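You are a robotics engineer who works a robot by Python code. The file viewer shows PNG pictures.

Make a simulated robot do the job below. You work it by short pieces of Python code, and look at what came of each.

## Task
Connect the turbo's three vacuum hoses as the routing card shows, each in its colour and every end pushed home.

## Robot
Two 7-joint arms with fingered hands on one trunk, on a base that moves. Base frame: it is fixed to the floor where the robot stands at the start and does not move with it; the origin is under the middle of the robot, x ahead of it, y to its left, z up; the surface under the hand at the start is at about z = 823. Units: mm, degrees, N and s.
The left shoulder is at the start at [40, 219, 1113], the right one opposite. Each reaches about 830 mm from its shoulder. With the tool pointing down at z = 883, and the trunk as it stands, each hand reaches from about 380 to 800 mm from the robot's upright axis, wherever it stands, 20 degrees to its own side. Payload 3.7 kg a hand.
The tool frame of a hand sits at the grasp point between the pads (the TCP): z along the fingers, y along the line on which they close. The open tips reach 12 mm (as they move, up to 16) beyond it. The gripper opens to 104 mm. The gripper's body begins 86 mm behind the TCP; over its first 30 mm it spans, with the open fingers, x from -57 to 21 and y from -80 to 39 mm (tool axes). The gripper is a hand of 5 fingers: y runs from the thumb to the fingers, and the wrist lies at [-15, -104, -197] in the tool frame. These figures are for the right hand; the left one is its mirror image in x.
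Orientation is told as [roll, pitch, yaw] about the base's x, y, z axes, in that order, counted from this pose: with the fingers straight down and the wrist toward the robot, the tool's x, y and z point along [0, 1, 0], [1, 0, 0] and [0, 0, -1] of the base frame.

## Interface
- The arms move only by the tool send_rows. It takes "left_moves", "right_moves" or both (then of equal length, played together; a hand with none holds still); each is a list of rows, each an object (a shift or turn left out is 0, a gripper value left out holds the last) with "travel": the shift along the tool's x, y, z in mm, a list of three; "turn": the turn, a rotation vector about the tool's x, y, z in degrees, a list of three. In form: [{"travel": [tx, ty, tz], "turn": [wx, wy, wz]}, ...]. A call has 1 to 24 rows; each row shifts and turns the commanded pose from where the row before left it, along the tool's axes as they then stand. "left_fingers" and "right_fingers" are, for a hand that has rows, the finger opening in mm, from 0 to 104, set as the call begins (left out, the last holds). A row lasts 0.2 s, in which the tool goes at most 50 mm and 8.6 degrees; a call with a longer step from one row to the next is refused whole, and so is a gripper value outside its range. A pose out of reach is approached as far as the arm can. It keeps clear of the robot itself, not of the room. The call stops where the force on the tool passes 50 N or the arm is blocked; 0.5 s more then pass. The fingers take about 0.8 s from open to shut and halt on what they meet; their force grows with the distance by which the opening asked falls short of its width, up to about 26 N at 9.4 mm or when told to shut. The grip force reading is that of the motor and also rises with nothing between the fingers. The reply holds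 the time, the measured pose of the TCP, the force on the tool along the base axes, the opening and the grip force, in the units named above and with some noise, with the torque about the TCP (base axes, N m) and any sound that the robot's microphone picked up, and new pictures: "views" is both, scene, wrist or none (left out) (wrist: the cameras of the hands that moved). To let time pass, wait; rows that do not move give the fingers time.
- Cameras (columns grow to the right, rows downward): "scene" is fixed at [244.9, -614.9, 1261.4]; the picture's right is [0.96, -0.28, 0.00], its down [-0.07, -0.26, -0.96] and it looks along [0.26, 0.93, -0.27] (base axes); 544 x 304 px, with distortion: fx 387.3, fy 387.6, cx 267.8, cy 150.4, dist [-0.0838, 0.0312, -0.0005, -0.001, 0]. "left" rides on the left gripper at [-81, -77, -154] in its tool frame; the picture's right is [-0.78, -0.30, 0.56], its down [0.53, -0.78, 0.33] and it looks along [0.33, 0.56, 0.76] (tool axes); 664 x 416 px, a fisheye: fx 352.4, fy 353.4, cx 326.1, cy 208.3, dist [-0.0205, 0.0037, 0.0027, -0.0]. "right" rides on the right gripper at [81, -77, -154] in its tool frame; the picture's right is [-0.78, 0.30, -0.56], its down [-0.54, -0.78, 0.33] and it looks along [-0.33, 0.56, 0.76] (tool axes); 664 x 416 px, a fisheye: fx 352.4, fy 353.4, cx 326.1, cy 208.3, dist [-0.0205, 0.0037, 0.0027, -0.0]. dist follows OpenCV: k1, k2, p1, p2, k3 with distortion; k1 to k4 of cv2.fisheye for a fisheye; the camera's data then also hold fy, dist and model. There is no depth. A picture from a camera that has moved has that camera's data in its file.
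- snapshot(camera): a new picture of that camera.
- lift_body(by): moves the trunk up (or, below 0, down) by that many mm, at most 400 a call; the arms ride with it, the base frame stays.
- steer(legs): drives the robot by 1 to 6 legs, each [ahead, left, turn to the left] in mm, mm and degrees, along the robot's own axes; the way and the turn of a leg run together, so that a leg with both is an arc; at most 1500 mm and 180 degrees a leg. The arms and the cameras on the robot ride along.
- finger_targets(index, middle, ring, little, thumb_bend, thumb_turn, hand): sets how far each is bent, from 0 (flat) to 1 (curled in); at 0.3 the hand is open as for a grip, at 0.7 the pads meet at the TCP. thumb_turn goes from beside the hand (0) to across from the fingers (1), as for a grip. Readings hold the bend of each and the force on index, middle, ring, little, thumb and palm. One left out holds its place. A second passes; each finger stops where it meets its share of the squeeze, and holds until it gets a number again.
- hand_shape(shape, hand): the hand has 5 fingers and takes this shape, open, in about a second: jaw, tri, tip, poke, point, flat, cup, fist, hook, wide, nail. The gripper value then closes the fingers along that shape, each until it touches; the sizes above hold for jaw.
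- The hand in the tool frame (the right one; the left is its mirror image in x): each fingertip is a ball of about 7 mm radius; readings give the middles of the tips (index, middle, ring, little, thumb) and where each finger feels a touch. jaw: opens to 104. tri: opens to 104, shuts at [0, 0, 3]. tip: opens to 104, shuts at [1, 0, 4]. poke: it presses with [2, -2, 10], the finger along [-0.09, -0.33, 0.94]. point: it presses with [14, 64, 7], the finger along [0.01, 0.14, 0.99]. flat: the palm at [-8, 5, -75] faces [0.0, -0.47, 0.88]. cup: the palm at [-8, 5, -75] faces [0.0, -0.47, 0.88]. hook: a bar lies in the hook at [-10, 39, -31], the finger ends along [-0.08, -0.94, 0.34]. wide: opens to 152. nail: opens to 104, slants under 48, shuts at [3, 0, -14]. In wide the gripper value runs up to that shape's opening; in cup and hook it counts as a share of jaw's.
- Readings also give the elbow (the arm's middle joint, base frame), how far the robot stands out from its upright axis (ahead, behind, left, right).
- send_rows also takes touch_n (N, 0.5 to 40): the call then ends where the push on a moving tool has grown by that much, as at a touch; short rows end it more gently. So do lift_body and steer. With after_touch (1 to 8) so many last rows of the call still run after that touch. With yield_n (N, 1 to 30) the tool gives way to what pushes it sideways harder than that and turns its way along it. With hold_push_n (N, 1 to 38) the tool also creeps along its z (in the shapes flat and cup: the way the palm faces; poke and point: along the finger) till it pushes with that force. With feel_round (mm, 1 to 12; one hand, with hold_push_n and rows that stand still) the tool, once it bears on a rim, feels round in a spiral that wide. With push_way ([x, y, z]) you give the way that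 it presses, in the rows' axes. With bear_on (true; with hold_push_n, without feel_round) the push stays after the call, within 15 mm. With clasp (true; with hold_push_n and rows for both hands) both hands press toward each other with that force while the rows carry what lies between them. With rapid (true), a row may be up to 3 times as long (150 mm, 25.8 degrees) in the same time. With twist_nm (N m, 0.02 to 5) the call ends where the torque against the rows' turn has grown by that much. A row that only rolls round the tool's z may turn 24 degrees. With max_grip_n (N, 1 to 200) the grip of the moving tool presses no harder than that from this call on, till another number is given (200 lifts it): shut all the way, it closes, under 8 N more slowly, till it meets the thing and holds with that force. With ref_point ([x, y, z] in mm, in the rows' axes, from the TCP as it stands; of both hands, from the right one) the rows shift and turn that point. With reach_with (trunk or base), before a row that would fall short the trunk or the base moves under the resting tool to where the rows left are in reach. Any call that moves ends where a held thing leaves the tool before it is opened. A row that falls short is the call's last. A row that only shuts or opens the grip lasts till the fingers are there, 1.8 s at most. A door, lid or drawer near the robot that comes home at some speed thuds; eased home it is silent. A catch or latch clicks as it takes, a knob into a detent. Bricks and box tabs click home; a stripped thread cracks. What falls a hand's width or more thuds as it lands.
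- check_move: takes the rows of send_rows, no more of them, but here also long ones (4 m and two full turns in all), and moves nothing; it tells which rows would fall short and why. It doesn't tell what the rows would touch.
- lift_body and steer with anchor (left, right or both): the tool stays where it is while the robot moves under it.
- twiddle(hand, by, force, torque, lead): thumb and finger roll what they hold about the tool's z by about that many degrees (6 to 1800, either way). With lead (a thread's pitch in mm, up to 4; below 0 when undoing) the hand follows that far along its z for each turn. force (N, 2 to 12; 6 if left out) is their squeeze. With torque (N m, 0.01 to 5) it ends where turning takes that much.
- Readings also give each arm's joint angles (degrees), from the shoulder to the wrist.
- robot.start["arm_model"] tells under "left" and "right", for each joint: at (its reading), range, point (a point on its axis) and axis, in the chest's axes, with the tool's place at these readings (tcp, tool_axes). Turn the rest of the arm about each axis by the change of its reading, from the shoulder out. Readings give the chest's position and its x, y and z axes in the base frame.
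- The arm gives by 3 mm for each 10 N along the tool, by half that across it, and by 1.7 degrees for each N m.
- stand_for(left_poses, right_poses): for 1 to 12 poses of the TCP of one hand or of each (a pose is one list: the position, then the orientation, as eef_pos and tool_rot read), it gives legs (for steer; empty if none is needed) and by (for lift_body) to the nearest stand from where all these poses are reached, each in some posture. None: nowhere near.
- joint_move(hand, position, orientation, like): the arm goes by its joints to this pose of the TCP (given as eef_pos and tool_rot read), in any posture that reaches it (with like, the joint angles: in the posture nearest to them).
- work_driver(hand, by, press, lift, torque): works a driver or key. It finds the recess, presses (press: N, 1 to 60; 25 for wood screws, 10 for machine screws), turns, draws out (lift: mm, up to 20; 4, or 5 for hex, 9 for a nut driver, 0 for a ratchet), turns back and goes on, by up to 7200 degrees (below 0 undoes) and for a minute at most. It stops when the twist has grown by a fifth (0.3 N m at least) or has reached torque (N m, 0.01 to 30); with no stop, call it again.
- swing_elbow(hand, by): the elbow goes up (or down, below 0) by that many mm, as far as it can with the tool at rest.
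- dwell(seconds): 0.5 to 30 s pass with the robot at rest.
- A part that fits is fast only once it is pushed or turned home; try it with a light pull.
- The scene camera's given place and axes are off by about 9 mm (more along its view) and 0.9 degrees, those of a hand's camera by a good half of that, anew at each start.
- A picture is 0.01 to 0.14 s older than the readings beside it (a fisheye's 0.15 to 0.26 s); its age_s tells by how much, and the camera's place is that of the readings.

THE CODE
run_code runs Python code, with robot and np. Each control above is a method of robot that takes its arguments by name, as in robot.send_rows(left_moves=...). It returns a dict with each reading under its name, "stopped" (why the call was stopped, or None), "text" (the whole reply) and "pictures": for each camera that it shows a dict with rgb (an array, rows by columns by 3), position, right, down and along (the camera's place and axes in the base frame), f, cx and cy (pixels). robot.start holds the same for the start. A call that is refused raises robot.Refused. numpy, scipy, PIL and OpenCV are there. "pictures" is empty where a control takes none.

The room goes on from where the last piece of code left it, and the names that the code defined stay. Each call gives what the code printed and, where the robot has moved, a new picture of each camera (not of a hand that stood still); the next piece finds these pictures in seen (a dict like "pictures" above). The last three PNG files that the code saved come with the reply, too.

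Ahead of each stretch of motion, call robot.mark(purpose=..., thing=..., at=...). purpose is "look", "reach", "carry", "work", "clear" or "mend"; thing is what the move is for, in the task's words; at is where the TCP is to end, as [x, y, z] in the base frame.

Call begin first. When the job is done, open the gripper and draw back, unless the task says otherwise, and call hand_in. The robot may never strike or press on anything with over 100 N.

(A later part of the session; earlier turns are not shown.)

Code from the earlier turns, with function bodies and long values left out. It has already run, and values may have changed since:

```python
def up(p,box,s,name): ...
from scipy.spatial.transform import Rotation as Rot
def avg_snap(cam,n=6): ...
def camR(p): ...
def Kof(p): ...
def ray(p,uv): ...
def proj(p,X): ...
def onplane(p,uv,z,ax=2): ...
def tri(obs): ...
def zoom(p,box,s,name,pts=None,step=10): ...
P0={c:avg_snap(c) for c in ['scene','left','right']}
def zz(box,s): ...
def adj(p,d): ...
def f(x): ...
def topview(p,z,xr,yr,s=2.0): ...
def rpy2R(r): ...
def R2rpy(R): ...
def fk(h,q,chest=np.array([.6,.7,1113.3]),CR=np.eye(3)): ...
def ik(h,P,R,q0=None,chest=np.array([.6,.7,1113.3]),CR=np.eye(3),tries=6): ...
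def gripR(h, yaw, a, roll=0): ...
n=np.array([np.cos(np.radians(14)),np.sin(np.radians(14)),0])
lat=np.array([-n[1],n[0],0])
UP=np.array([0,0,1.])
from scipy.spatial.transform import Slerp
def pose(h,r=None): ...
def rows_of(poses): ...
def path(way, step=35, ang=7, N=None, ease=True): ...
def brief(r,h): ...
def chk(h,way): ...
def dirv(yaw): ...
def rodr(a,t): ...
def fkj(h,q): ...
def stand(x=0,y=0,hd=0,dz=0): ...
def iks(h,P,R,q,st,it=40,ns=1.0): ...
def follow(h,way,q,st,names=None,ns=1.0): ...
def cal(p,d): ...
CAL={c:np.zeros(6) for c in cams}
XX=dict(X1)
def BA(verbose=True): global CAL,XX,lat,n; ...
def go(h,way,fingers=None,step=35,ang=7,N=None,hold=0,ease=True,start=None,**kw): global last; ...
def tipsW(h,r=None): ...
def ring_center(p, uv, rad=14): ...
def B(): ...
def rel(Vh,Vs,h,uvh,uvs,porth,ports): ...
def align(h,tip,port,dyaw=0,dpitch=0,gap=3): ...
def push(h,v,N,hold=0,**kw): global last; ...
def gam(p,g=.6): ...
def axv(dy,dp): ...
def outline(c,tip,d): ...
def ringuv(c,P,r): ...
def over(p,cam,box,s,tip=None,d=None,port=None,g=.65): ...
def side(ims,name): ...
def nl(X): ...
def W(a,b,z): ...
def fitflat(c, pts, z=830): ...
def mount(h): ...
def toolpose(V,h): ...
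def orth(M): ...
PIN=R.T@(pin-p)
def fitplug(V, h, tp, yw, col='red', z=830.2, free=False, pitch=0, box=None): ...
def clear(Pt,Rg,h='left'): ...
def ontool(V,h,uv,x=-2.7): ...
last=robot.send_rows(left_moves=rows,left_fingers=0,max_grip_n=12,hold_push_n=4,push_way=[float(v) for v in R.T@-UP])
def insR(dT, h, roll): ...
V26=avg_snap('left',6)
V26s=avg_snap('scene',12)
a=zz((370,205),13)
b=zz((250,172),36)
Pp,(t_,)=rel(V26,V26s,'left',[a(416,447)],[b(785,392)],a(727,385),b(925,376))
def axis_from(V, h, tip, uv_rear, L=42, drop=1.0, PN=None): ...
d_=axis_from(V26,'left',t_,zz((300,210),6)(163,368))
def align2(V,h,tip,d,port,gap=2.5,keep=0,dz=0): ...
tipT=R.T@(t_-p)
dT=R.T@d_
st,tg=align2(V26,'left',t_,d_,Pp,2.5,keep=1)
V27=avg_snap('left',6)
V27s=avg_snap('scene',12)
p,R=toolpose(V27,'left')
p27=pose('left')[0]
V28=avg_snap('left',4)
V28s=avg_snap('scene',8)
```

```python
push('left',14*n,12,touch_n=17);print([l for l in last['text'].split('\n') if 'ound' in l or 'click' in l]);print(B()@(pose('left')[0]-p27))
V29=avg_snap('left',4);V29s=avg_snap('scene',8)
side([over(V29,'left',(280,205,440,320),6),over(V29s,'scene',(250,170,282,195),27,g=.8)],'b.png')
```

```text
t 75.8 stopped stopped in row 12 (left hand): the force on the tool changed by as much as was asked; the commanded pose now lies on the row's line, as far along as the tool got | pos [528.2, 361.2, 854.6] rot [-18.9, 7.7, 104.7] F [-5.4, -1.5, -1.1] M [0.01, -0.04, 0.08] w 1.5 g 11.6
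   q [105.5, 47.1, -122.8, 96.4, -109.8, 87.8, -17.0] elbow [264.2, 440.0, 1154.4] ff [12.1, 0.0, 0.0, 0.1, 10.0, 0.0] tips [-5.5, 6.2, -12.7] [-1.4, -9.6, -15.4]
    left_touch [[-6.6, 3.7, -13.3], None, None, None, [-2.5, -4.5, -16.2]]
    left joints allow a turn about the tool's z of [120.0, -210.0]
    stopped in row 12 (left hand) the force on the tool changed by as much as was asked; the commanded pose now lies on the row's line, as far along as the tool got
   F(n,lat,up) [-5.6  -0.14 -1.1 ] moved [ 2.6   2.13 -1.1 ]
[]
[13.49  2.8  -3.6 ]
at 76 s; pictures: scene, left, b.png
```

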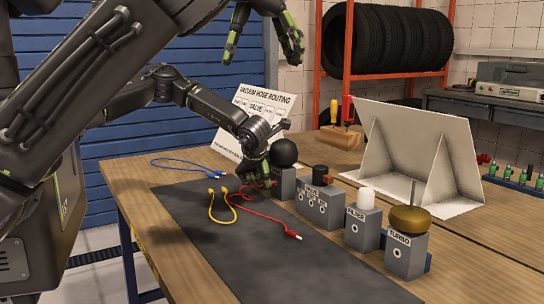

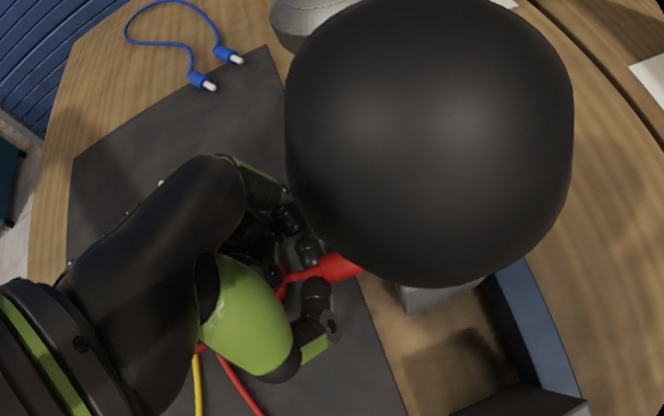

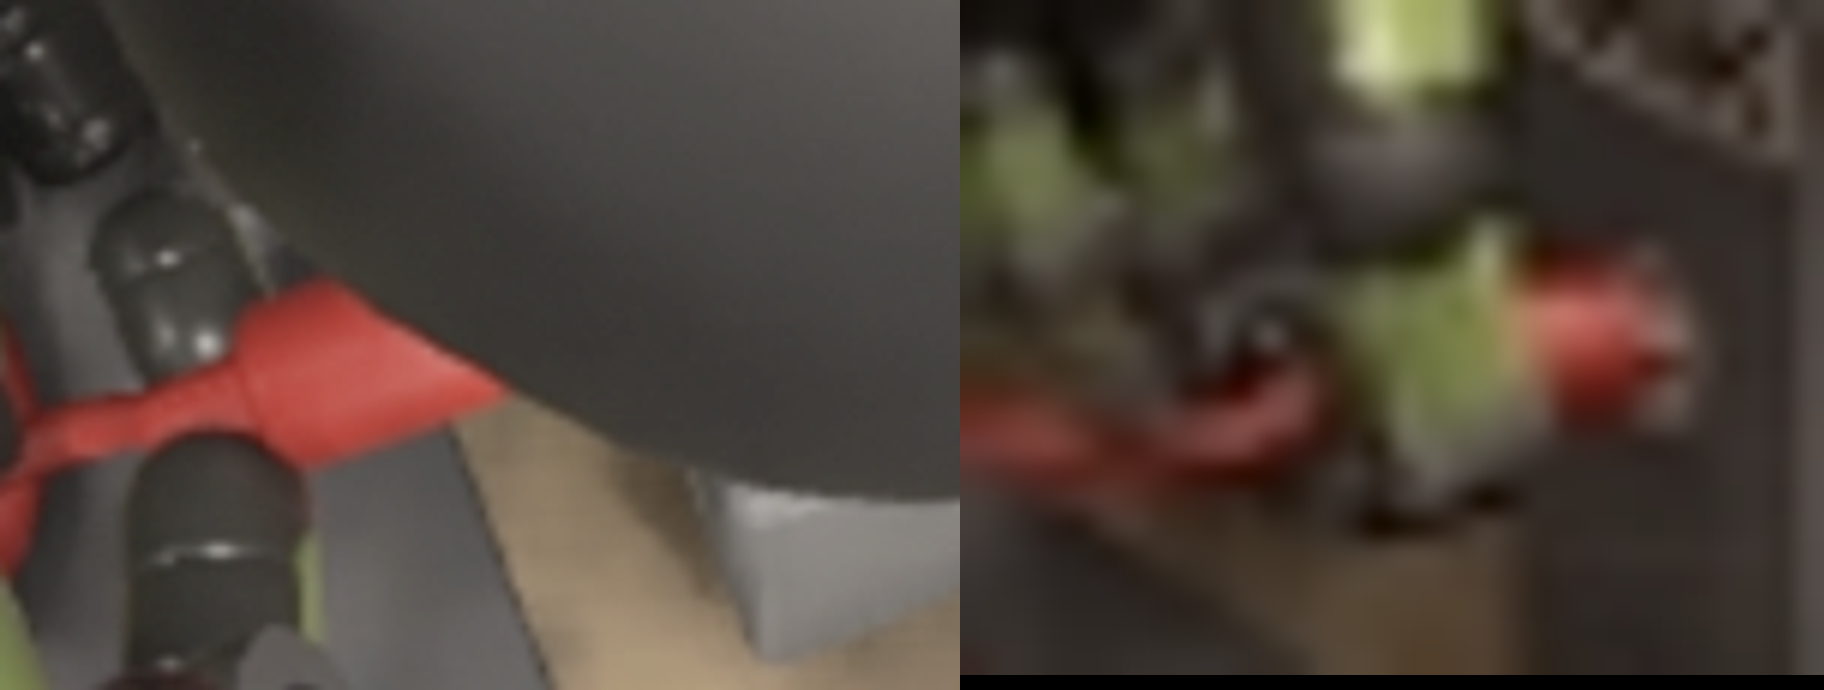

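```python
def locate(V,uvc,uvs,zs):
    c=cal(V,CAL['left']);X=onplane(c,uvc,822.5);off=nl(X)-[0,-30,822.5]
    print('corner',nl(X),[np.round(nl(onplane(c,u,z))-off,1) for u,z in zip(uvs,zs)])
a=zz((280,205),6);b=zz((300,210),6);c_=zz((350,205),10)
locate(V26,b(830,563),[b(163,368),a(0,0)],[868,0])
print(nl(t_),nl(Pp))
zoom(gam(V29),(290,230,440,330),8,'a.png');zoom(gam(V28),(290,230,440,330),8,'b.png');zoom(gam(V27),(310,230,460,330),8,'c.png')
```

```text
corner [  1.56 -31.73 822.5 ] [array([-55.5,  -1. , 868. ]), array([-249.2,  529.9,    0. ])]
[-12.74   0.3  870.84] [ -0.35  -1.12 870.3 ]
at 76 s; pictures: a.png, b.png, c.png
```

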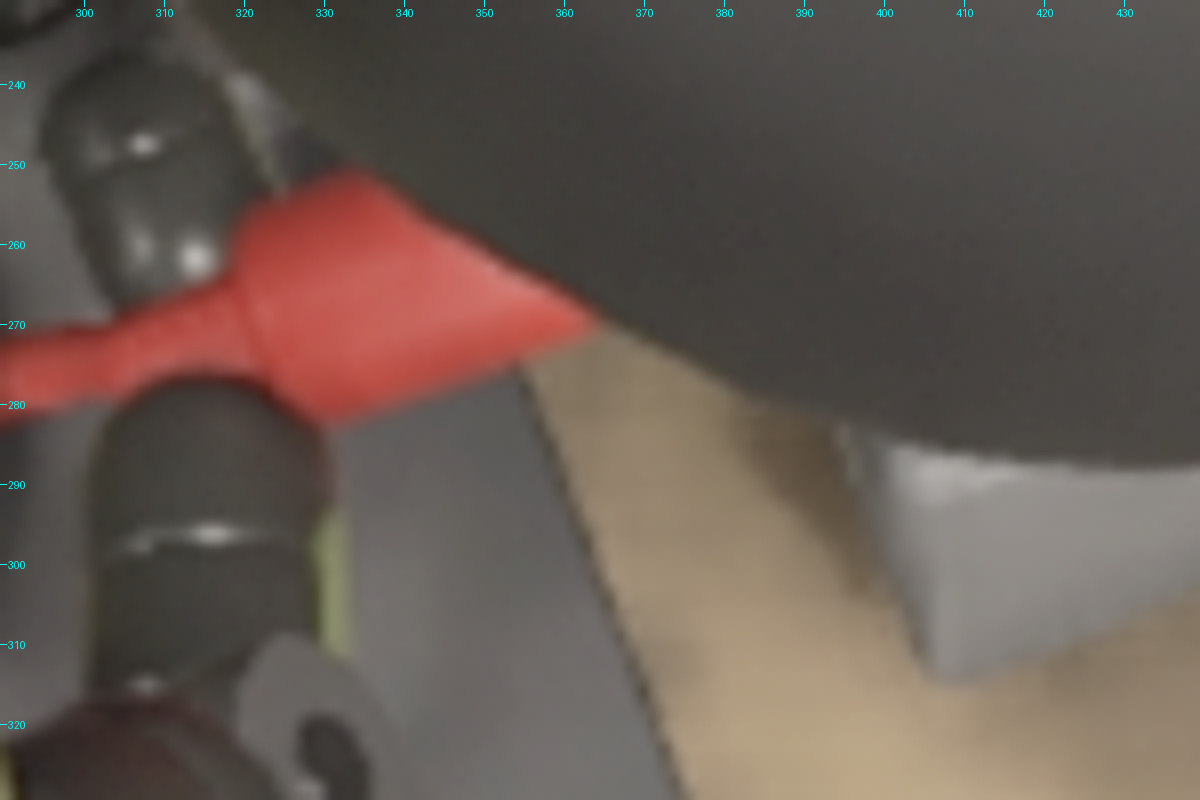

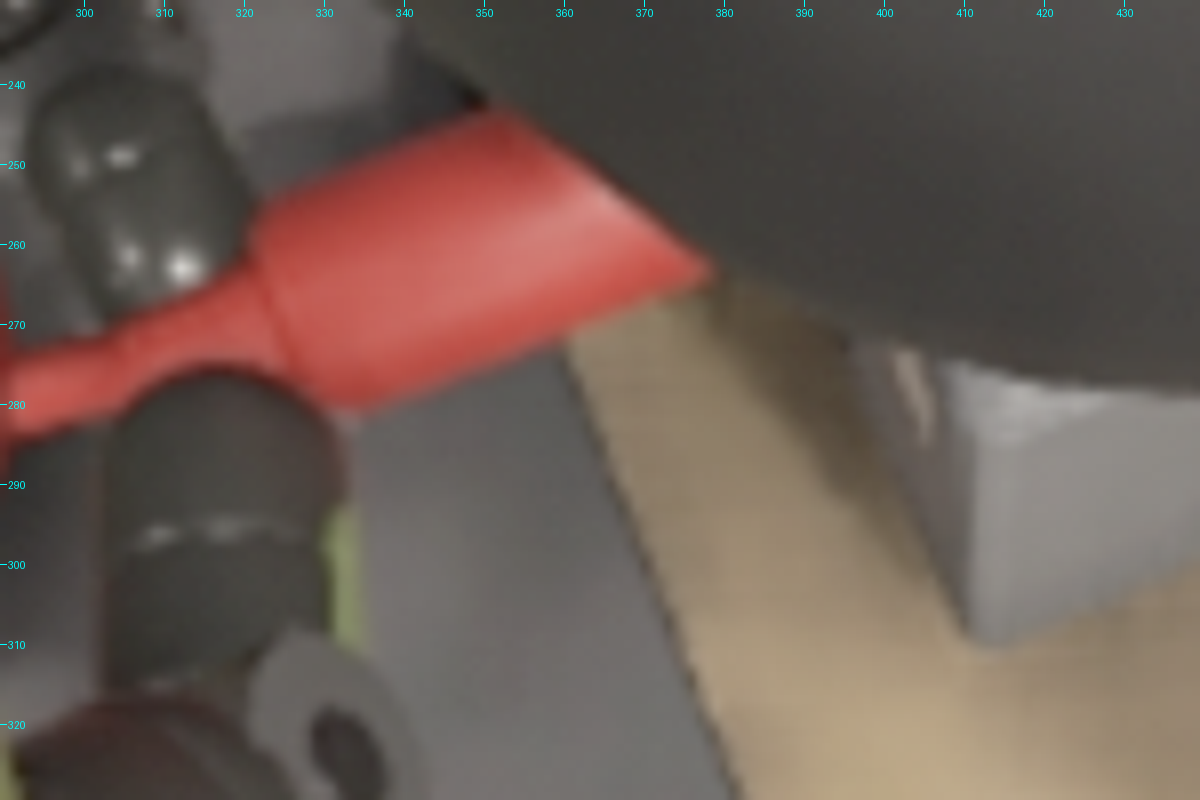

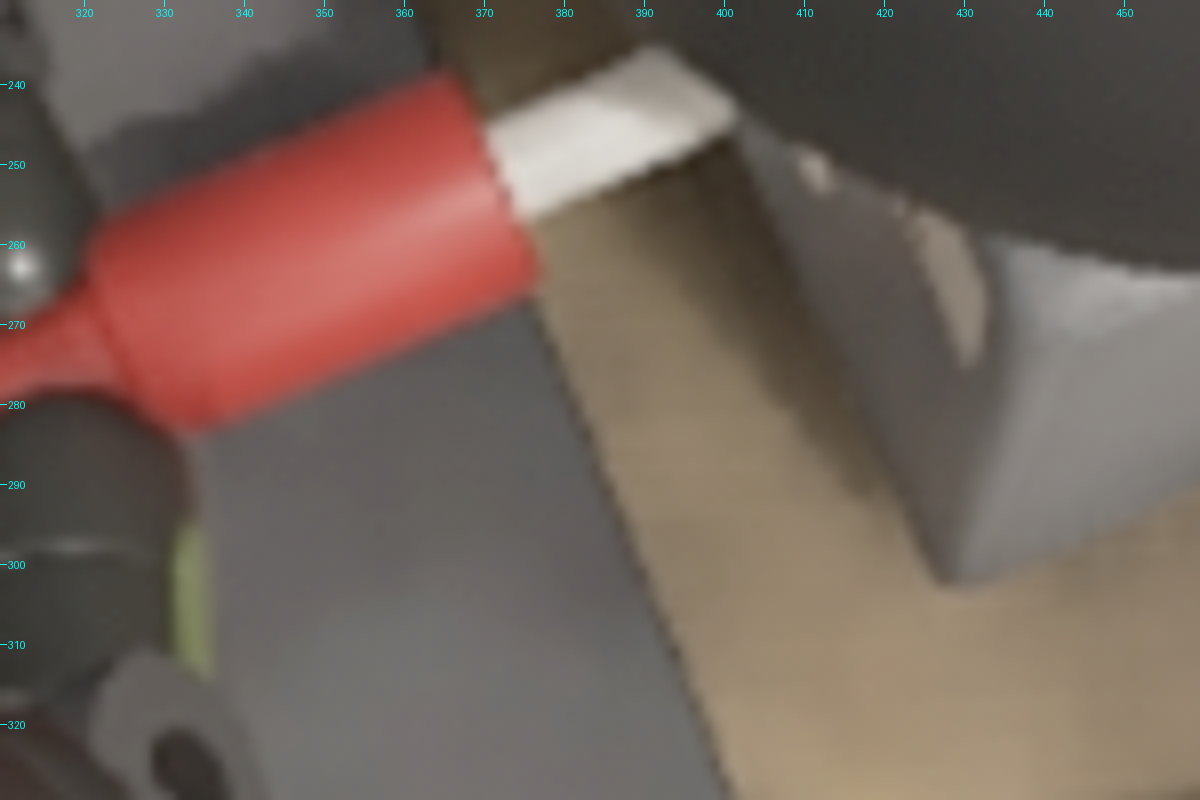

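```python
def locate(V,uvc,uvs,z=870):
    c=cal(V,CAL['left']);X=onplane(c,uvc,822.5);off=nl(X)-[1.9,-30.6,822.5]
    print('corner',nl(X),[np.round(nl(onplane(c,u,z))-off,1) for u,z in uvs],'cam z',c['position'][2])
a=zz((290,230),8);c_=zz((310,230),8)
locate(V27,c_(948,588),[(c_(108,333),870),(c_(200,432),868),(c_(535,280),868)])
locate(V28,a(980,650),[(a(275,315),870),(a(360,412),868),(a(700,275),868)])
locate(V29,a(940,686),[(a(252,335),870),(a(340,425),868),(a(600,325),868)])
```

```text
corner [  0.68 -31.48 822.5 ] [array([-45.5,   0.8, 870. ]), array([-42.3,  -7.2, 868. ]), array([-18.7,  -6.3, 868. ])] cam z 1043.2388768991068
corner [  1.43 -31.7  822.5 ] [array([-33.3,   1.8, 870. ]), array([-30.6,  -5.8, 868. ]), array([ -7.2,  -6. , 868. ])] cam z 1041.7390550510884
corner [  0.04 -29.81 822.5 ] [array([-30.8,   1.8, 870. ]), array([-27.7,  -5.4, 868. ]), array([-10.1,  -5.7, 868. ])] cam z 1039.8074441469826
at 76 s; pictures: none, as the robot has not moved
```

```python
p,R=pose('left');p29=p.copy()
rows=[dict(travel=[float(x) for x in R.T@(-1.3*lat+1.5*UP)])]+[dict(travel=[float(x) for x in R.T@(1.25*n+0.08*UP)])]*14
last=robot.send_rows(left_moves=rows,touch_n=20);brief(last,'left');print(B()@(pose('left')[0]-p29),B()@last['left_force'])
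V30=avg_snap('left',4);V30s=avg_snap('scene',8)
zoom(gam(V30),(280,230,430,330),8,'a.png');zoom(gam(V30s,.8),(250,170,282,195),30,'b.png',step=2)
```

```text
t 79.4 stopped stopped in row 15 (left hand): the force on the tool changed by as much as was asked; the commanded pose now lies on the row's line, as far along as the tool got | pos [533.5, 360.1, 853.9] rot [-18.7, 7.7, 104.8] F [-7.5, -2.1, -1.3] M [0.04, -0.07, 0.08] w 1.7 g 11.9
   q [104.8, 46.4, -122.3, 94.6, -109.5, 87.6, -18.0] elbow [266.1, 435.7, 1155.5] ff [14.4, 0.0, 0.0, 0.0, 10.3, 0.0] tips [-4.9, 6.8, -13.2] [-1.4, -9.6, -15.4]
    left_touch [[-6.5, 3.5, -12.7], None, None, None, [-3.1, -4.8, -16.1]]
    left joints allow a turn about the tool's z of [120.0, -210.0]
    heard snap
    stopped in row 15 (left hand) the force on the tool changed by as much as was asked; the commanded pose now lies on the row's line, as far along as the tool got
[ 4.87 -2.36 -0.7 ] [-7.79 -0.21 -1.3 ]
at 79 s; pictures: scene, left, a.png, b.png
```

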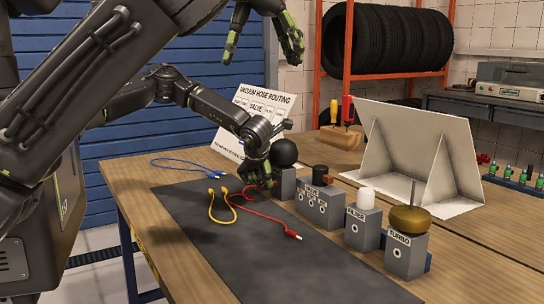

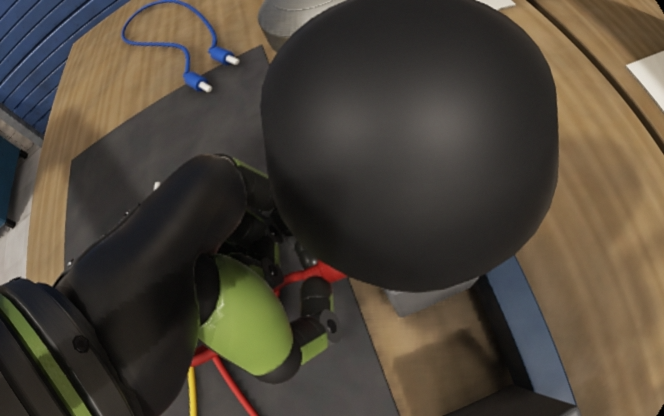

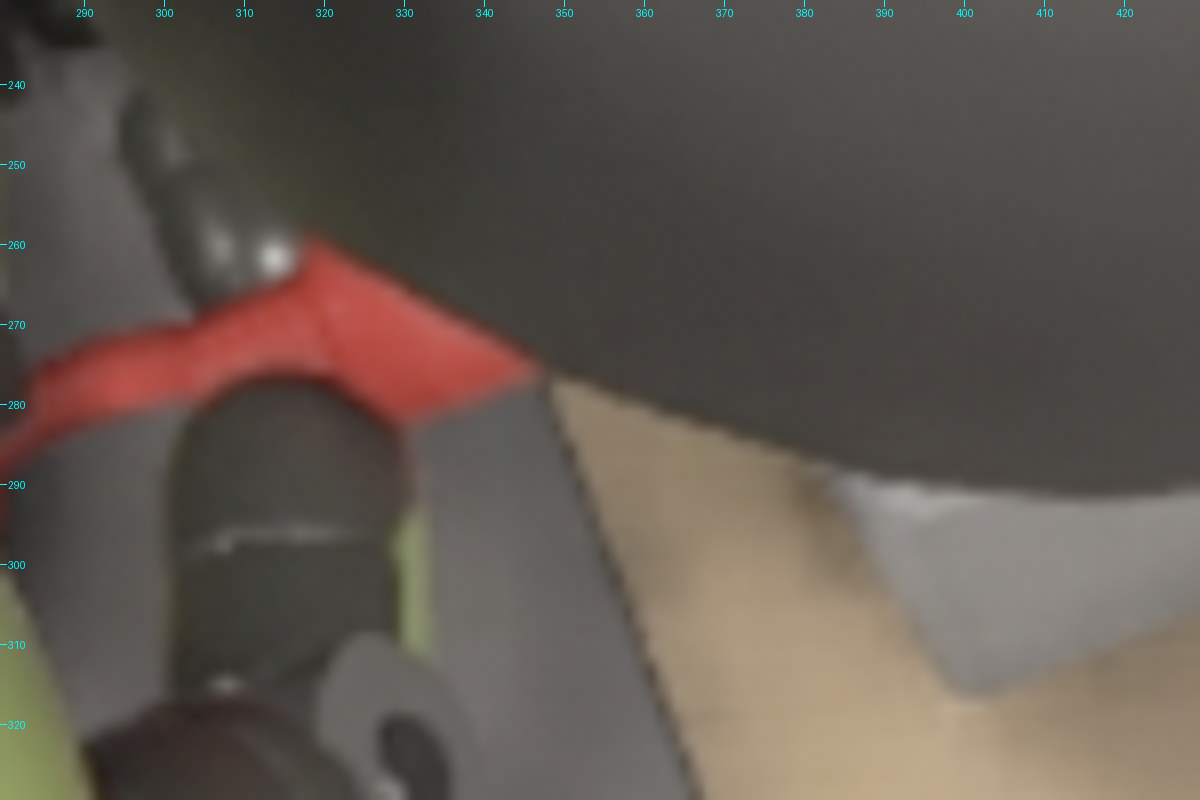

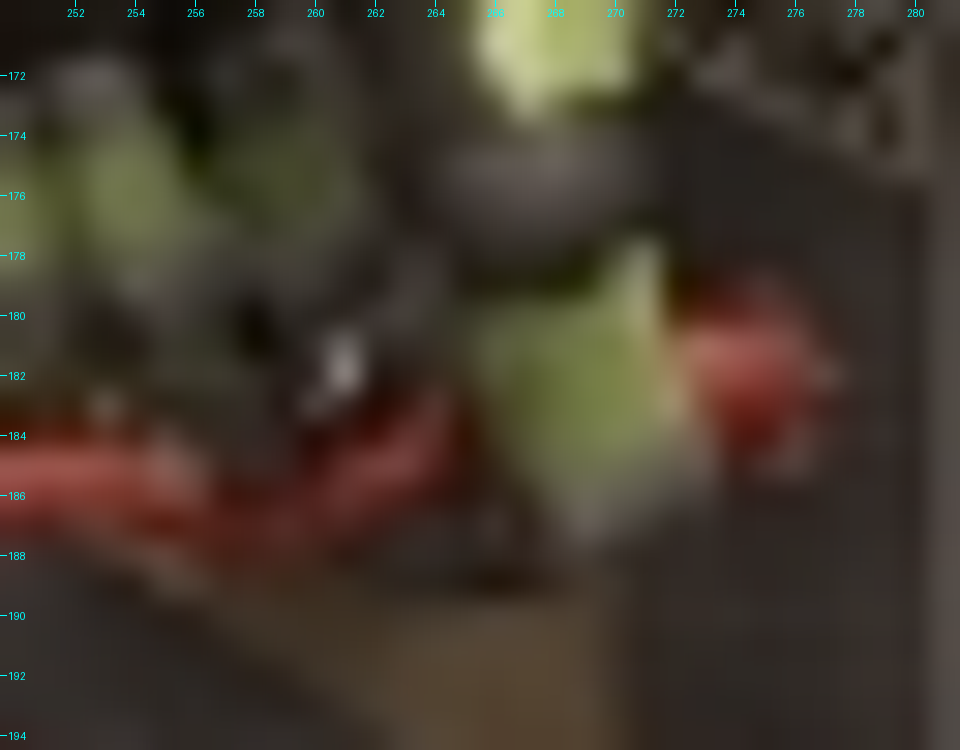

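```python
a=zz((280,230),8);locate(V30,a(955,698),[(a(325,332),870)])
robot.mark(purpose="work",thing="light pull on red hose end at TANK",at=[float(v) for v in pose('left')[0]-5*n])
push('left',-7*n,4,hold=2)
V31=avg_snap('left',4);zoom(gam(V31),(280,230,430,330),8,'a.png')
```

```text
corner [ -0.22 -30.44 822.5 ] [array([-25.8,   0.8, 870. ])] cam z 1038.391827135548
t 80.7 stopped None | pos [532.3, 359.0, 855.2] rot [-18.7, 7.7, 104.5] F [5.9, 1.1, -0.8] M [-0.01, 0.09, 0.02] w 0.7 g 12.2
   q [105.2, 46.9, -122.2, 95.9, -109.7, 87.9, -17.5] elbow [265.3, 437.9, 1157.6] ff [7.9, 0.0, 0.0, 0.0, 9.4, 0.0] tips [-3.8, 6.2, -12.3] [-3.1, -10.4, -15.2]
    left_mean force [4.32, 1.13, -0.61]
    left_touch [[-5.5, 1.9, -14.2], None, None, None, [-3.5, -5.3, -16.0]]
    right_mean force [0.1, 0.34, -0.09]
    left joints allow a turn about the tool's z of [120.0, -210.0]
   F(n,lat,up) [ 4.47  0.05 -0.61] moved [-1.43 -0.78  1.3 ]
at 81 s; pictures: scene, a.png
```

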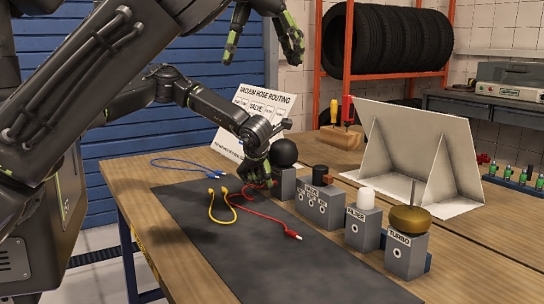

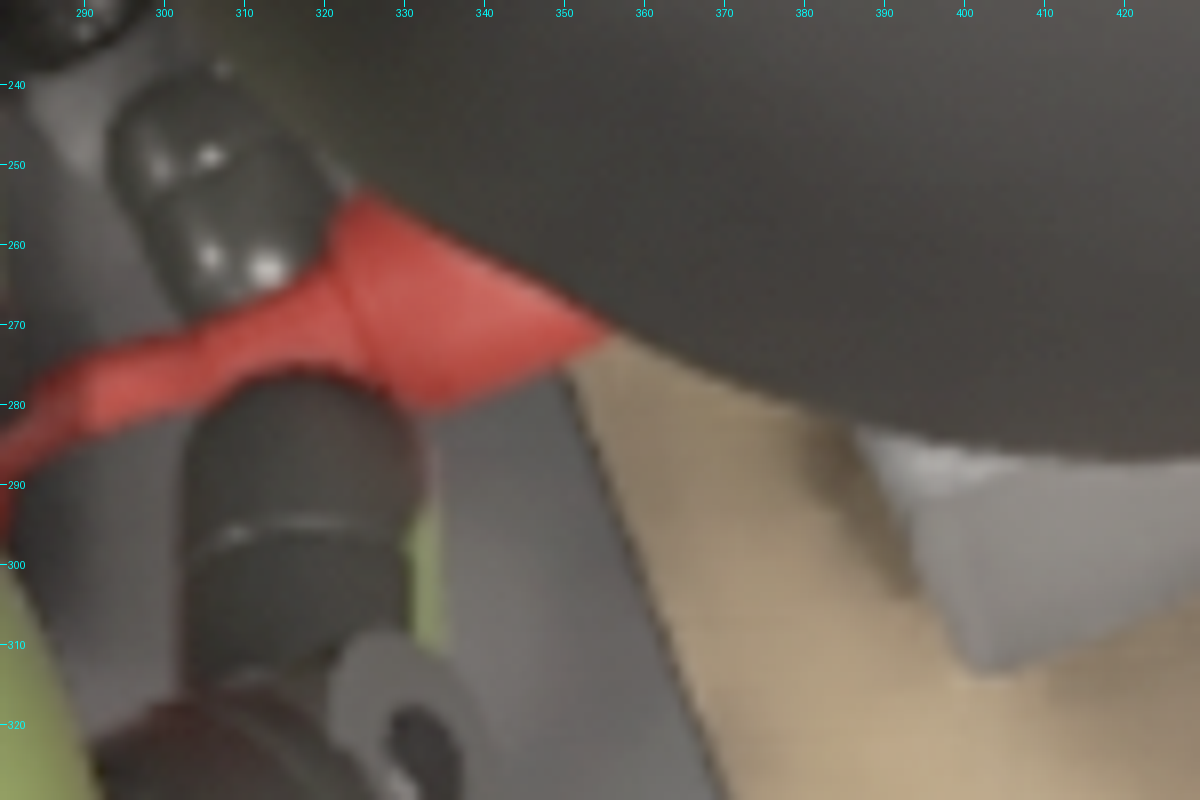

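```python
Vs=avg_snap('scene',8);cs=cal(Vs,CAL['scene'])
tp=XX['r2tip'].copy();tp[2]=830.2
tp_s,d_s,yw_s=fitplug(Vs,'scene',tp,-66);print(tp,tp_s,yw_s)
Rg=gripR('left',yw_s,25);Pt=tp_s-48.3*d_s+[0,0,.5]-Rg@PIN
p,R=pose('left')
robot.mark(purpose="clear",thing="red hose end at TANK",at=[float(v) for v in p-18*n+[0,0,28]])
last=robot.send_rows(left_moves=[dict(travel=[float(v) for v in R.T@(2*n)]),dict(travel=[0,0,0])],left_fingers=22)
p,R=pose('left')
way=[(p-16*n+[0,0,26],R),(np.array([497,255,885.]),gripR('left',-28,23,-3)),(Pt+[0,0,18],Rg)]
chk('left',way)
robot.mark(purpose="reach",thing="red hose, second end",at=[float(v) for v in Pt])
go('left',way,step=22,ang=6.5,hold=1)
def hoverfit(h,tp,yw,col,PN=None):
    V=avg_snap(h,5);t,d,y=fitplug(V,h,tp,yw,col);t,d,y=fitplug(V,h,t,y,col);p,R=toolpose(V,h)
    print('plug',t,y,'pinch - collar',p+R@(PIN if PN is None else PN)-(t-48.3*d))
    u=proj(cal(V,CAL[h]),t-30*d).astype(int);over(V,h,(u[0]-85,u[1]-70,u[0]+85,u[1]+70),6,t,d).save('a.png');return V,t,d,y
V32,tp,d,yw=hoverfit('left',tp_s,yw_s,'red')
```

```text
[538.44 101.05 830.2 ] [539.62 103.91 830.2 ] -67.30215237550576
every row is in reach
left fingertips at the last pose, as now bent (base frame): [[541.0, 159.0, 848.0], [510.0, 172.0, 875.0], [501.0, 188.0, 875.0], [494.0, 200.0, 877.0], [505.0, 143.0, 850.0]]
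t 85.2 stopped None | pos [523.1, 146.6, 833.4] rot [-25.1, 0.1, 22.7] F [-0.7, 0.1, 0.1] M [0.01, 0.03, 0.04] w 23.0 g 0.1
   q [99.9, 44.9, -123.0, 114.5, -145.0, 52.2, -51.9] elbow [271.9, 430.1, 1136.7] ff [0.0, 0.0, 0.0, 0.0, 0.0, 0.1] tips [-1.8, 19.0, -13.7] [-3.9, -18.0, -15.4]
    left joints allow a turn about the tool's z of [130.0, -360.0]
plug [539.97 103.27 830.2 ] -63.79873149809352 pinch - collar [ 1.51  2.48 18.09]
at 85 s; pictures: scene, left, a.png
```

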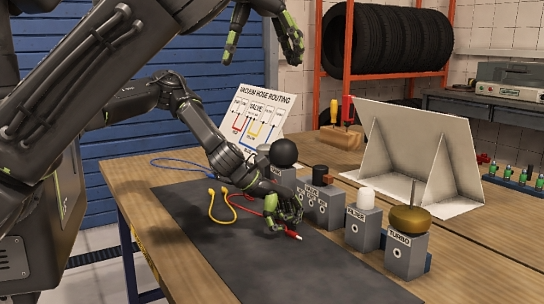

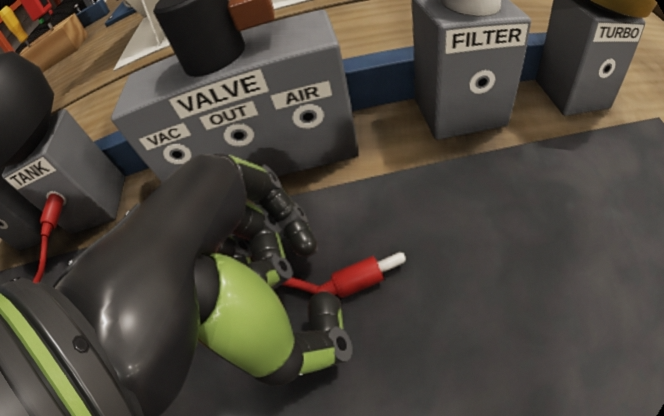

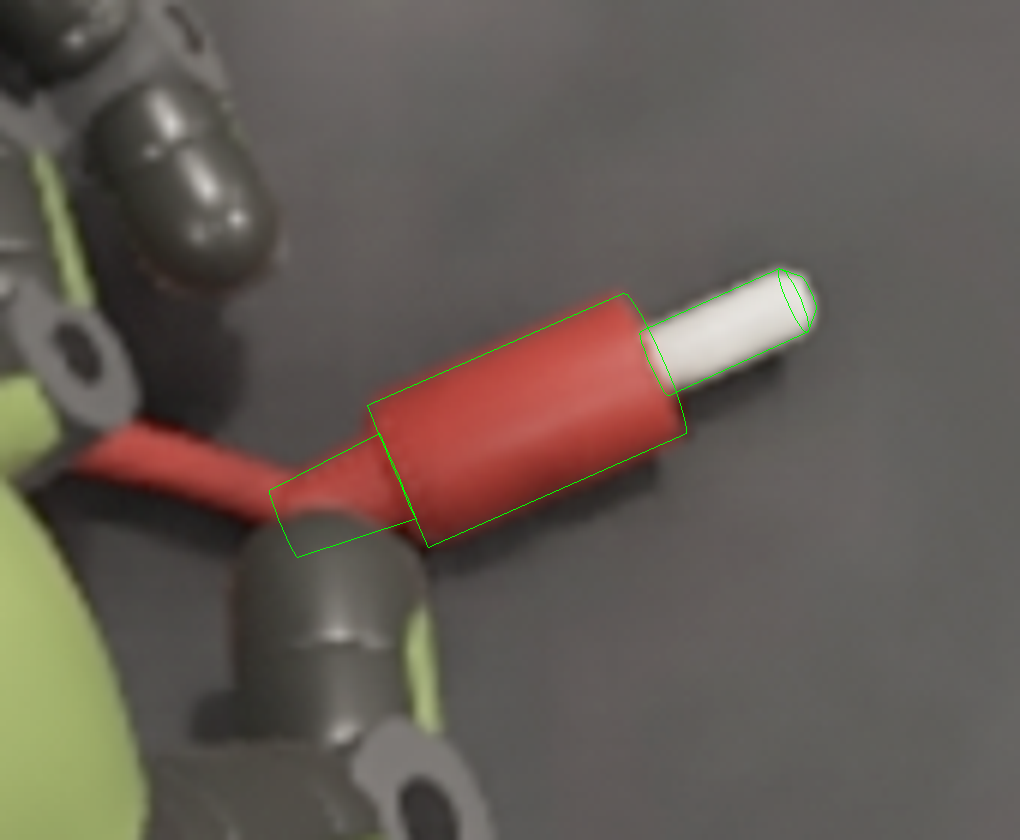

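```python
def descend(h,V,tp,d,yw,pitch,col,PN=None,back=48.5,roll=-1.5):
    PN=PIN if PN is None else PN
    p,R=toolpose(V,h);Rg=gripR(h,yw,pitch,roll if h=='left' else -roll);Pt=tp-back*d+[0,0,.5]-Rg@PN
    go(h,[(Pt+[0,0,9],Rg),(Pt+[0,0,-3.5],Rg)],start=(p,R),step=3,touch_n=3)
    V=avg_snap(h,4);t,d,y=fitplug(V,h,tp,yw,col);p,R=toolpose(V,h);e=R.T@(t-back*d-(p+R@PN));print('yaw',y,'collar - pinch (tool)',e,'pinch z',(p+R@PN)[2])
    u=proj(cal(V,CAL[h]),t-35*d).astype(int);over(V,h,(u[0]-80,u[1]-70,u[0]+80,u[1]+70),6,t,d).save('a.png');return V,t,d,y,e
def shut(h,t,yw,col,shift=(0,0,0),grip=12):
    global last
    p,R=pose(h);rows=[dict(travel=[float(v) for v in shift])]+[dict(travel=[0,0,0])]*5
    last=robot.send_rows(**{h+'_moves':rows,h+'_fingers':0},max_grip_n=grip,hold_push_n=4,push_way=[float(v) for v in R.T@-UP]);brief(last,h)
    V=avg_snap(h,5);t,d,y=fitplug(V,h,t,yw,col);t,d,y=fitplug(V,h,t,y,col);print('yaw',y)
    u=proj(cal(V,CAL[h]),t-35*d).astype(int);over(V,h,(u[0]-80,u[1]-70,u[0]+80,u[1]+70),6,t,d).save('b.png');return V,t,d,y
V33,tp,d,yw,e=descend('left',V32,tp,d,yw,25,'red')
if abs(e[1])<3 and abs(e[0])<1.5 and 'left_touch' in last: V34,tp,d,yw=shut('left',tp,yw,'red',shift=(0,e[1],0))
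```

```text
t 87.5 stopped stopped in row 9 (left hand): the force on the tool changed by as much as was asked; the commanded pose now lies on the row's line, as far along as the tool got | pos [522.9, 145.5, 817.6] rot [-25.0, 1.2, 26.3] F [1.2, -0.4, 0.6] M [0.05, -0.07, -0.01] w 23.1 g 0.0
   q [97.1, 43.4, -122.2, 113.5, -145.9, 55.0, -48.0] elbow [280.9, 426.6, 1125.7] ff [1.2, 0.0, 0.1, 0.0, 0.0, 0.2] tips [-2.8, 19.2, -13.8] [-3.9, -18.0, -15.4]
    left_touch [[2.9, 22.1, -8.0], None, None, None, None]
    left joints allow a turn about the tool's z of [130.0, -360.0]
    stopped in row 9 (left hand) the force on the tool changed by as much as was asked; the commanded pose now lies on the row's line, as far along as the tool got
yaw -62.83127515532674 collar - pinch (tool) [0.9  0.62 1.68] pinch z 832.1128730340048
t 90.7 stopped None | pos [522.0, 144.6, 815.4] rot [-25.1, 1.2, 26.3] F [-0.1, 1.1, 4.1] M [0.04, -0.01, 0.0] w 0.9 g 12.0
   q [96.9, 43.4, -122.1, 113.3, -146.0, 54.8, -48.0] elbow [281.3, 424.5, 1127.3] ff [13.0, 0.0, 0.1, 0.1, 13.6, 0.0] tips [-3.6, 3.5, -14.2] [-3.0, -12.7, -14.0]
    left_mean force [-0.53, 0.71, 3.99]
    left_touch [[-3.8, 1.4, -12.2], None, None, None, [-3.0, -9.0, -13.1]]
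    right_mean force [0.13, 0.17, -0.06]
    left joints allow a turn about the tool's z of [130.0, -360.0]
yaw -60.482007588357234
at 91 s; pictures: scene, left, a.png, b.png
```

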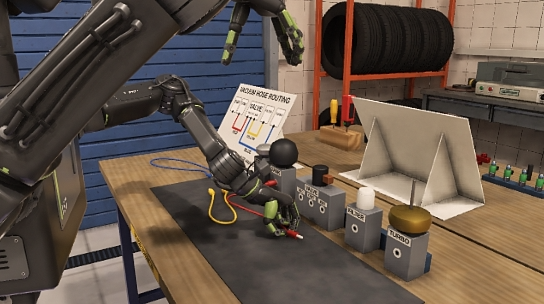

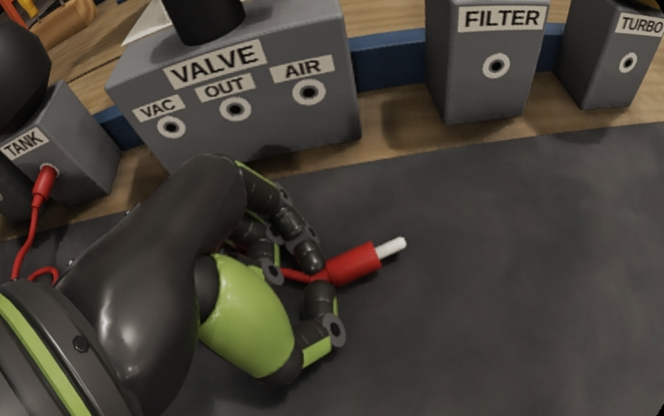

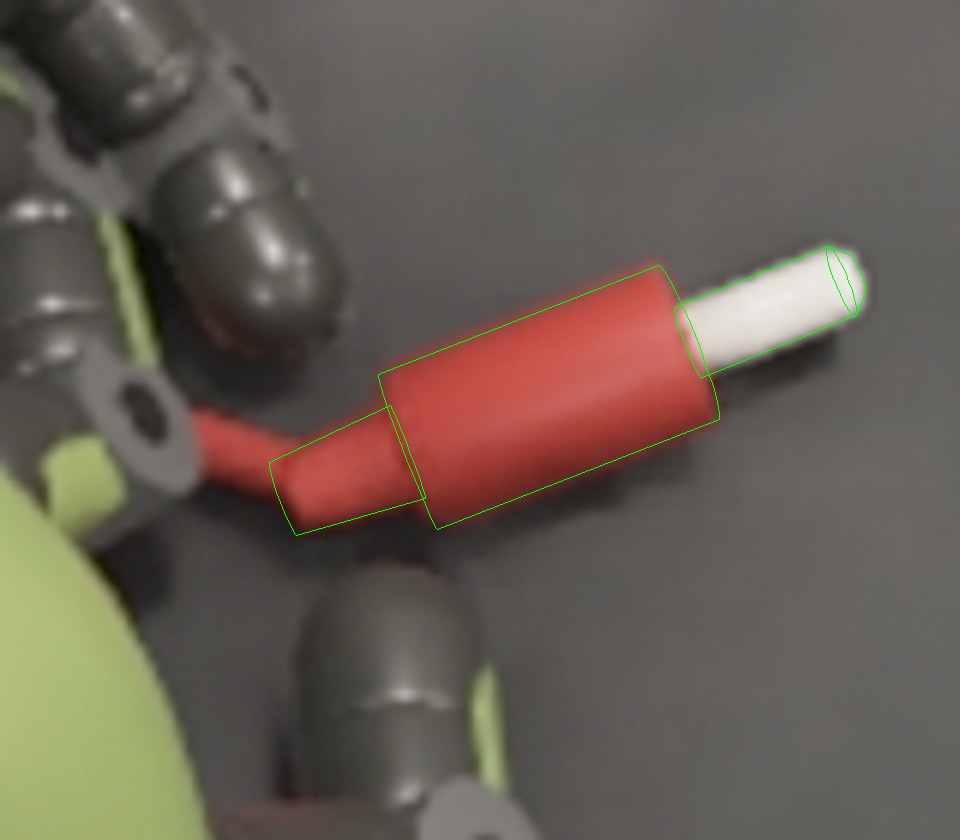

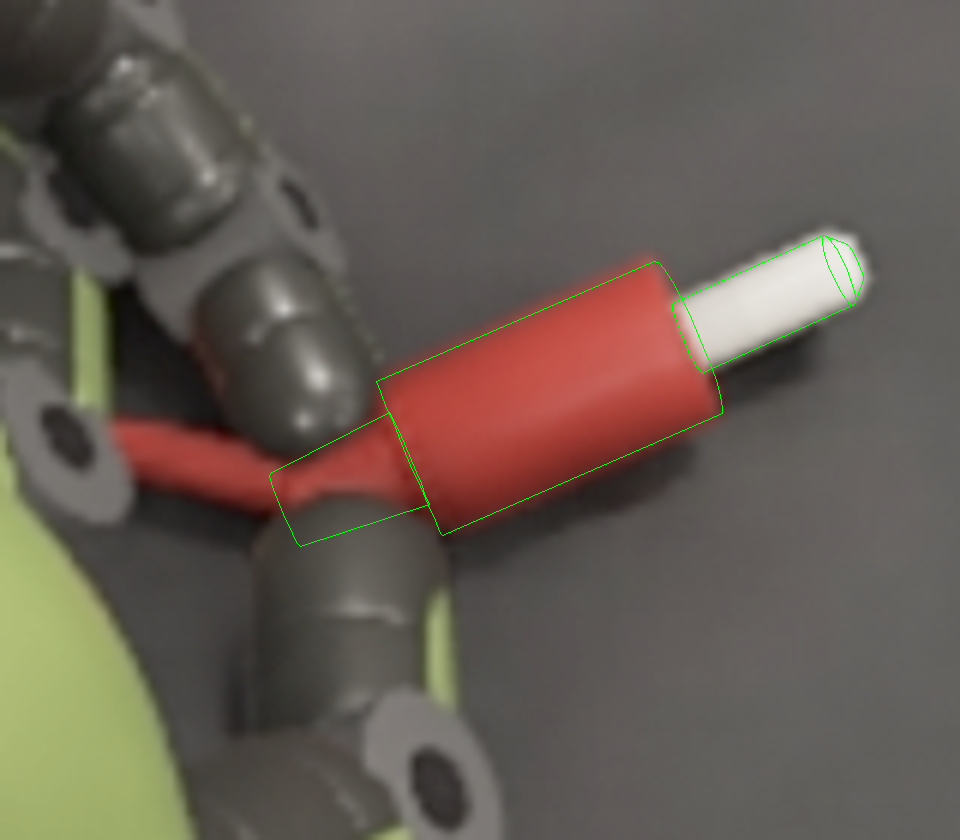

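```python
def slerp(Ra,Rb,t): return Slerp([0,1],Rot.from_matrix([Ra,Rb]))(t).as_matrix()
def inhand(V,h,t,d):
    p,R=toolpose(V,h);return R.T@(t+.5*d-p),R.T@d
def sbox(P,w=22,hh=15):
    u=proj(cal(P0['scene'],CAL['scene']),P).round().astype(int);return (u[0]-w-8,u[1]-hh+3,u[0]+w-12,u[1]+hh+3)
def lookport(h,port,tipT,dT):
    V=avg_snap(h,6);Vs=avg_snap('scene',12);p,R=toolpose(V,h);t=p+R@tipT
    u=proj(cal(V,CAL[h]),port).round().astype(int);sx=1 if h=='left' else -1
    bh=(u[0]-125,u[1]-35,u[0]+25,u[1]+75) if h=='left' else (u[0]-25,u[1]-35,u[0]+125,u[1]+75)
    bs=sbox(port)
    zoom(gam(V),bh,8,'a.png',pts=proj(cal(V,CAL[h]),[port,t,t-42*R@dT]));zoom(gam(Vs,.8),bs,28,'b.png',step=2)
    print(bh,bs,'tip rel port by kinematics',B()@(t-port));return V,Vs,zz(bh,8),zz(bs,28)
tipT,dT=inhand(V34,'left',tp,d);print(tipT,dT)
p,R=toolpose(V34,'left');Ri=insR(dT,'left',-8);Ppre=XX['VAC']-13*n-Ri@tipT
robot.mark(purpose="carry",thing="red hose, second end to VAC",at=[float(v) for v in Ppre])
way=[(p+[0,0,16],R),((p+Ppre)/2+[0,0,22]-12*n,slerp(R,Ri,.55)),(Ppre,Ri)]
chk('left',way)
go('left',way,start=(p,R),step=12,ang=6,hold=2)
V35,V35s,a,b=lookport('left',XX['VAC'],tipT,dT)
```

```text
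[-47.92  -0.84   8.2 ] [-0.9   0.06  0.42]
every row is in reach
left fingertips at the last pose, as now bent (base frame): [[531.0, 241.0, 870.0], [501.0, 234.0, 906.0], [484.0, 229.0, 905.0], [472.0, 224.0, 904.0], [533.0, 224.0, 873.0]]
t 94.4 stopped None | pos [534.8, 233.1, 853.7] rot [-25.1, 7.7, 100.8] F [0.2, -0.2, 0.1] M [-0.03, -0.02, 0.0] w 0.1 g 5.5
   q [94.7, 33.8, -109.0, 99.3, -116.1, 98.8, -2.5] elbow [312.8, 381.2, 1124.4] ff [5.5, 0.0, 0.1, 0.0, 6.2, 0.0] tips [-4.1, 5.1, -13.2] [-2.9, -12.5, -14.4]
    left_mean force [0.42, -0.09, 0.41]
    left_touch [[-4.8, -0.1, -11.9], None, None, None, [-2.3, -8.2, -12.7]]
    right_mean force [0.32, 0.26, 0.28]
    left joints allow a turn about the tool's z of [80.0, -190.0]
(np.int64(299), np.int64(193), np.int64(449), np.int64(303)) (np.int64(270), np.int64(184), np.int64(310), np.int64(214)) tip rel port by kinematics [-12.21  -1.42  -2.3 ]
at 94 s; pictures: scene, left, a.png, b.png
```

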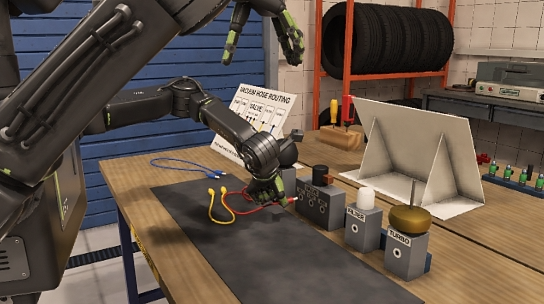

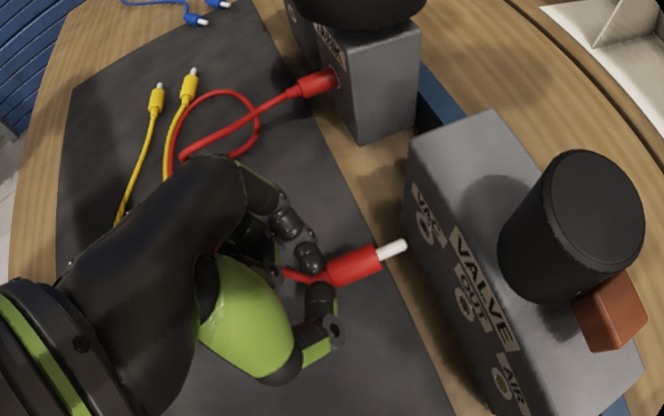

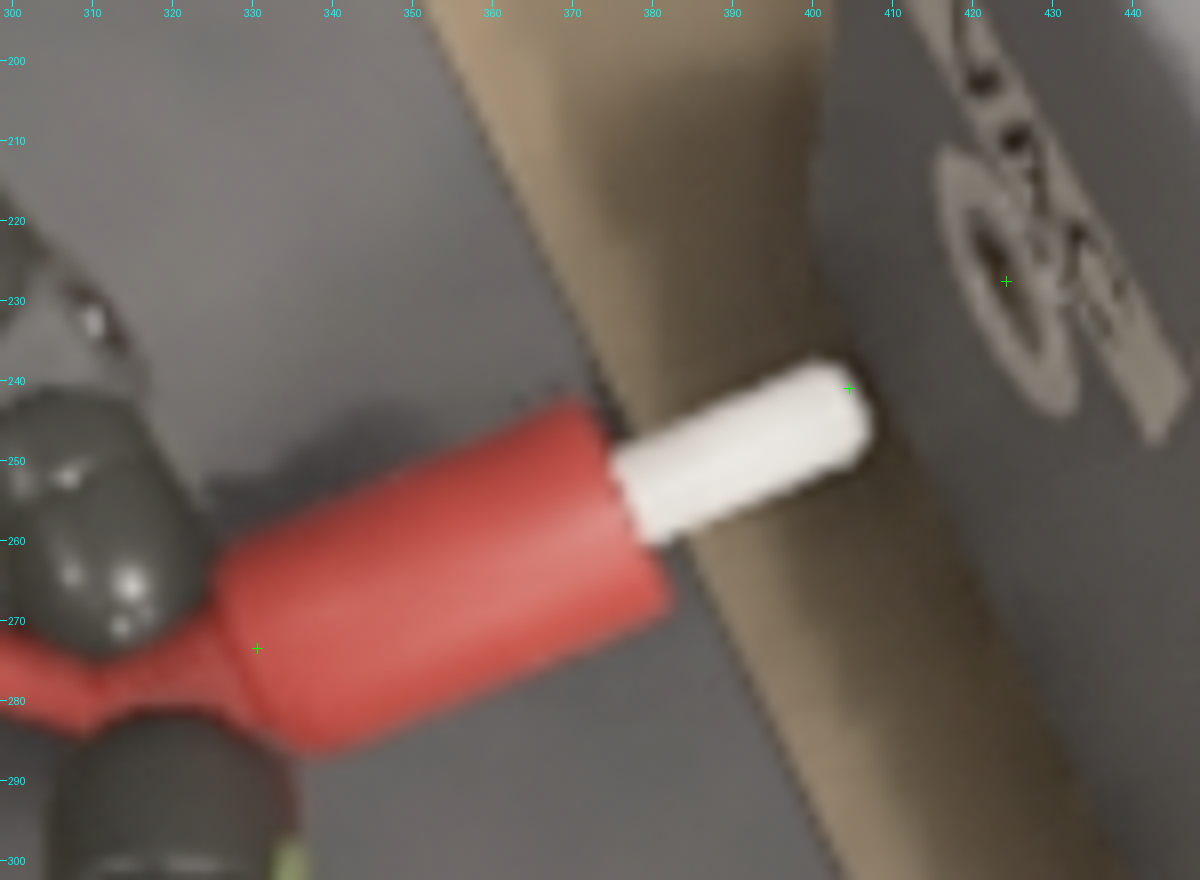

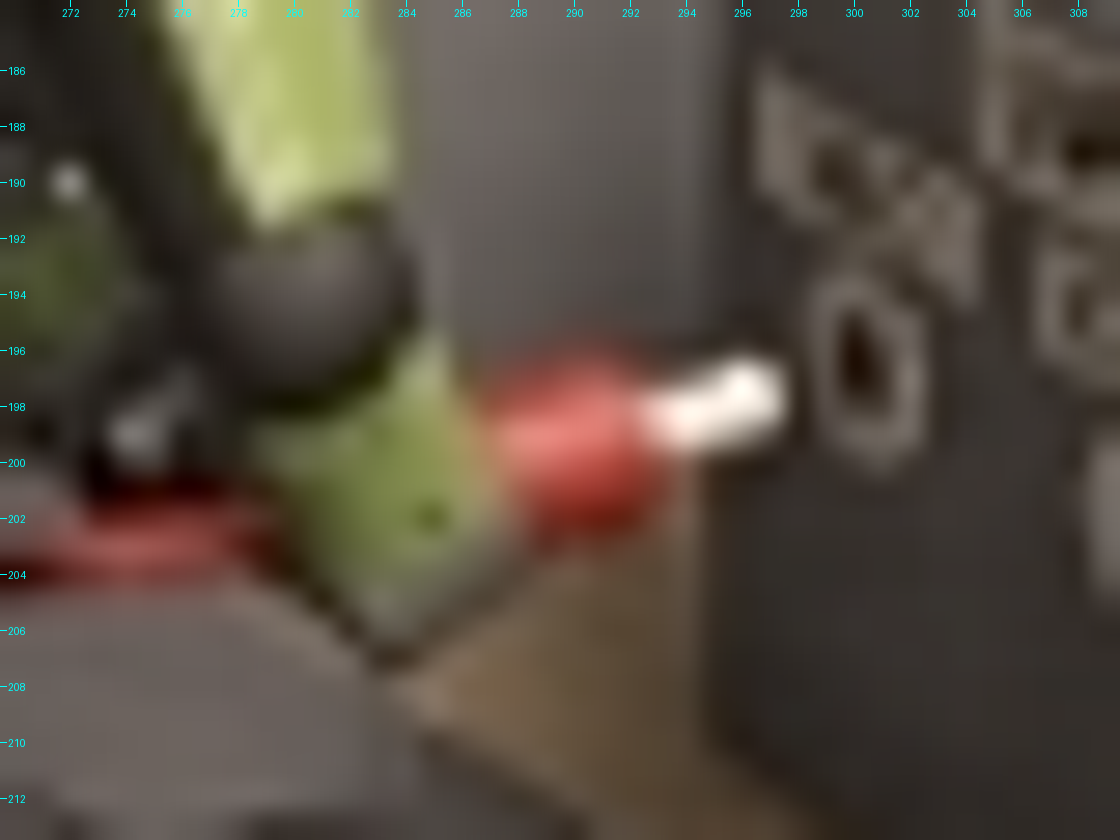

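```python
def measure(h,V,Vs,tiph,tips,porth,ports,rearh,PN=None,drop=1.2):
    Pp,(t_,)=rel(V,Vs,h,[tiph],[tips],porth,ports);d_=axis_from(V,h,t_,rearh,PN=PN,drop=drop)
    u=np.array(porth).astype(int);bh=(u[0]-125,u[1]-35,u[0]+25,u[1]+75) if h=='left' else (u[0]-25,u[1]-35,u[0]+125,u[1]+75)
    side([over(V,h,bh,6,t_,d_,Pp),over(Vs,'scene',sbox(Pp),22,t_,d_,Pp,g=.8)],'a.png');return Pp,t_,d_
Pp,t_,d_=measure('left',V35,V35s,a(860,400),b(775,393),a(1006,280),b(866,372),a(252,655))
```

```text
port [591.49 247.96 868.79] [array([0.6, 0.1]), array([-0.1,  0. ])]
  pt [579.78 241.04 870.89] rel [-13.04  -3.87   2.11] [array([0.7, 0.1]), array([-0.1, -0. ])]
len 42.5 yaw -2.5 pitch 3.7
at 94 s; pictures: a.png
```

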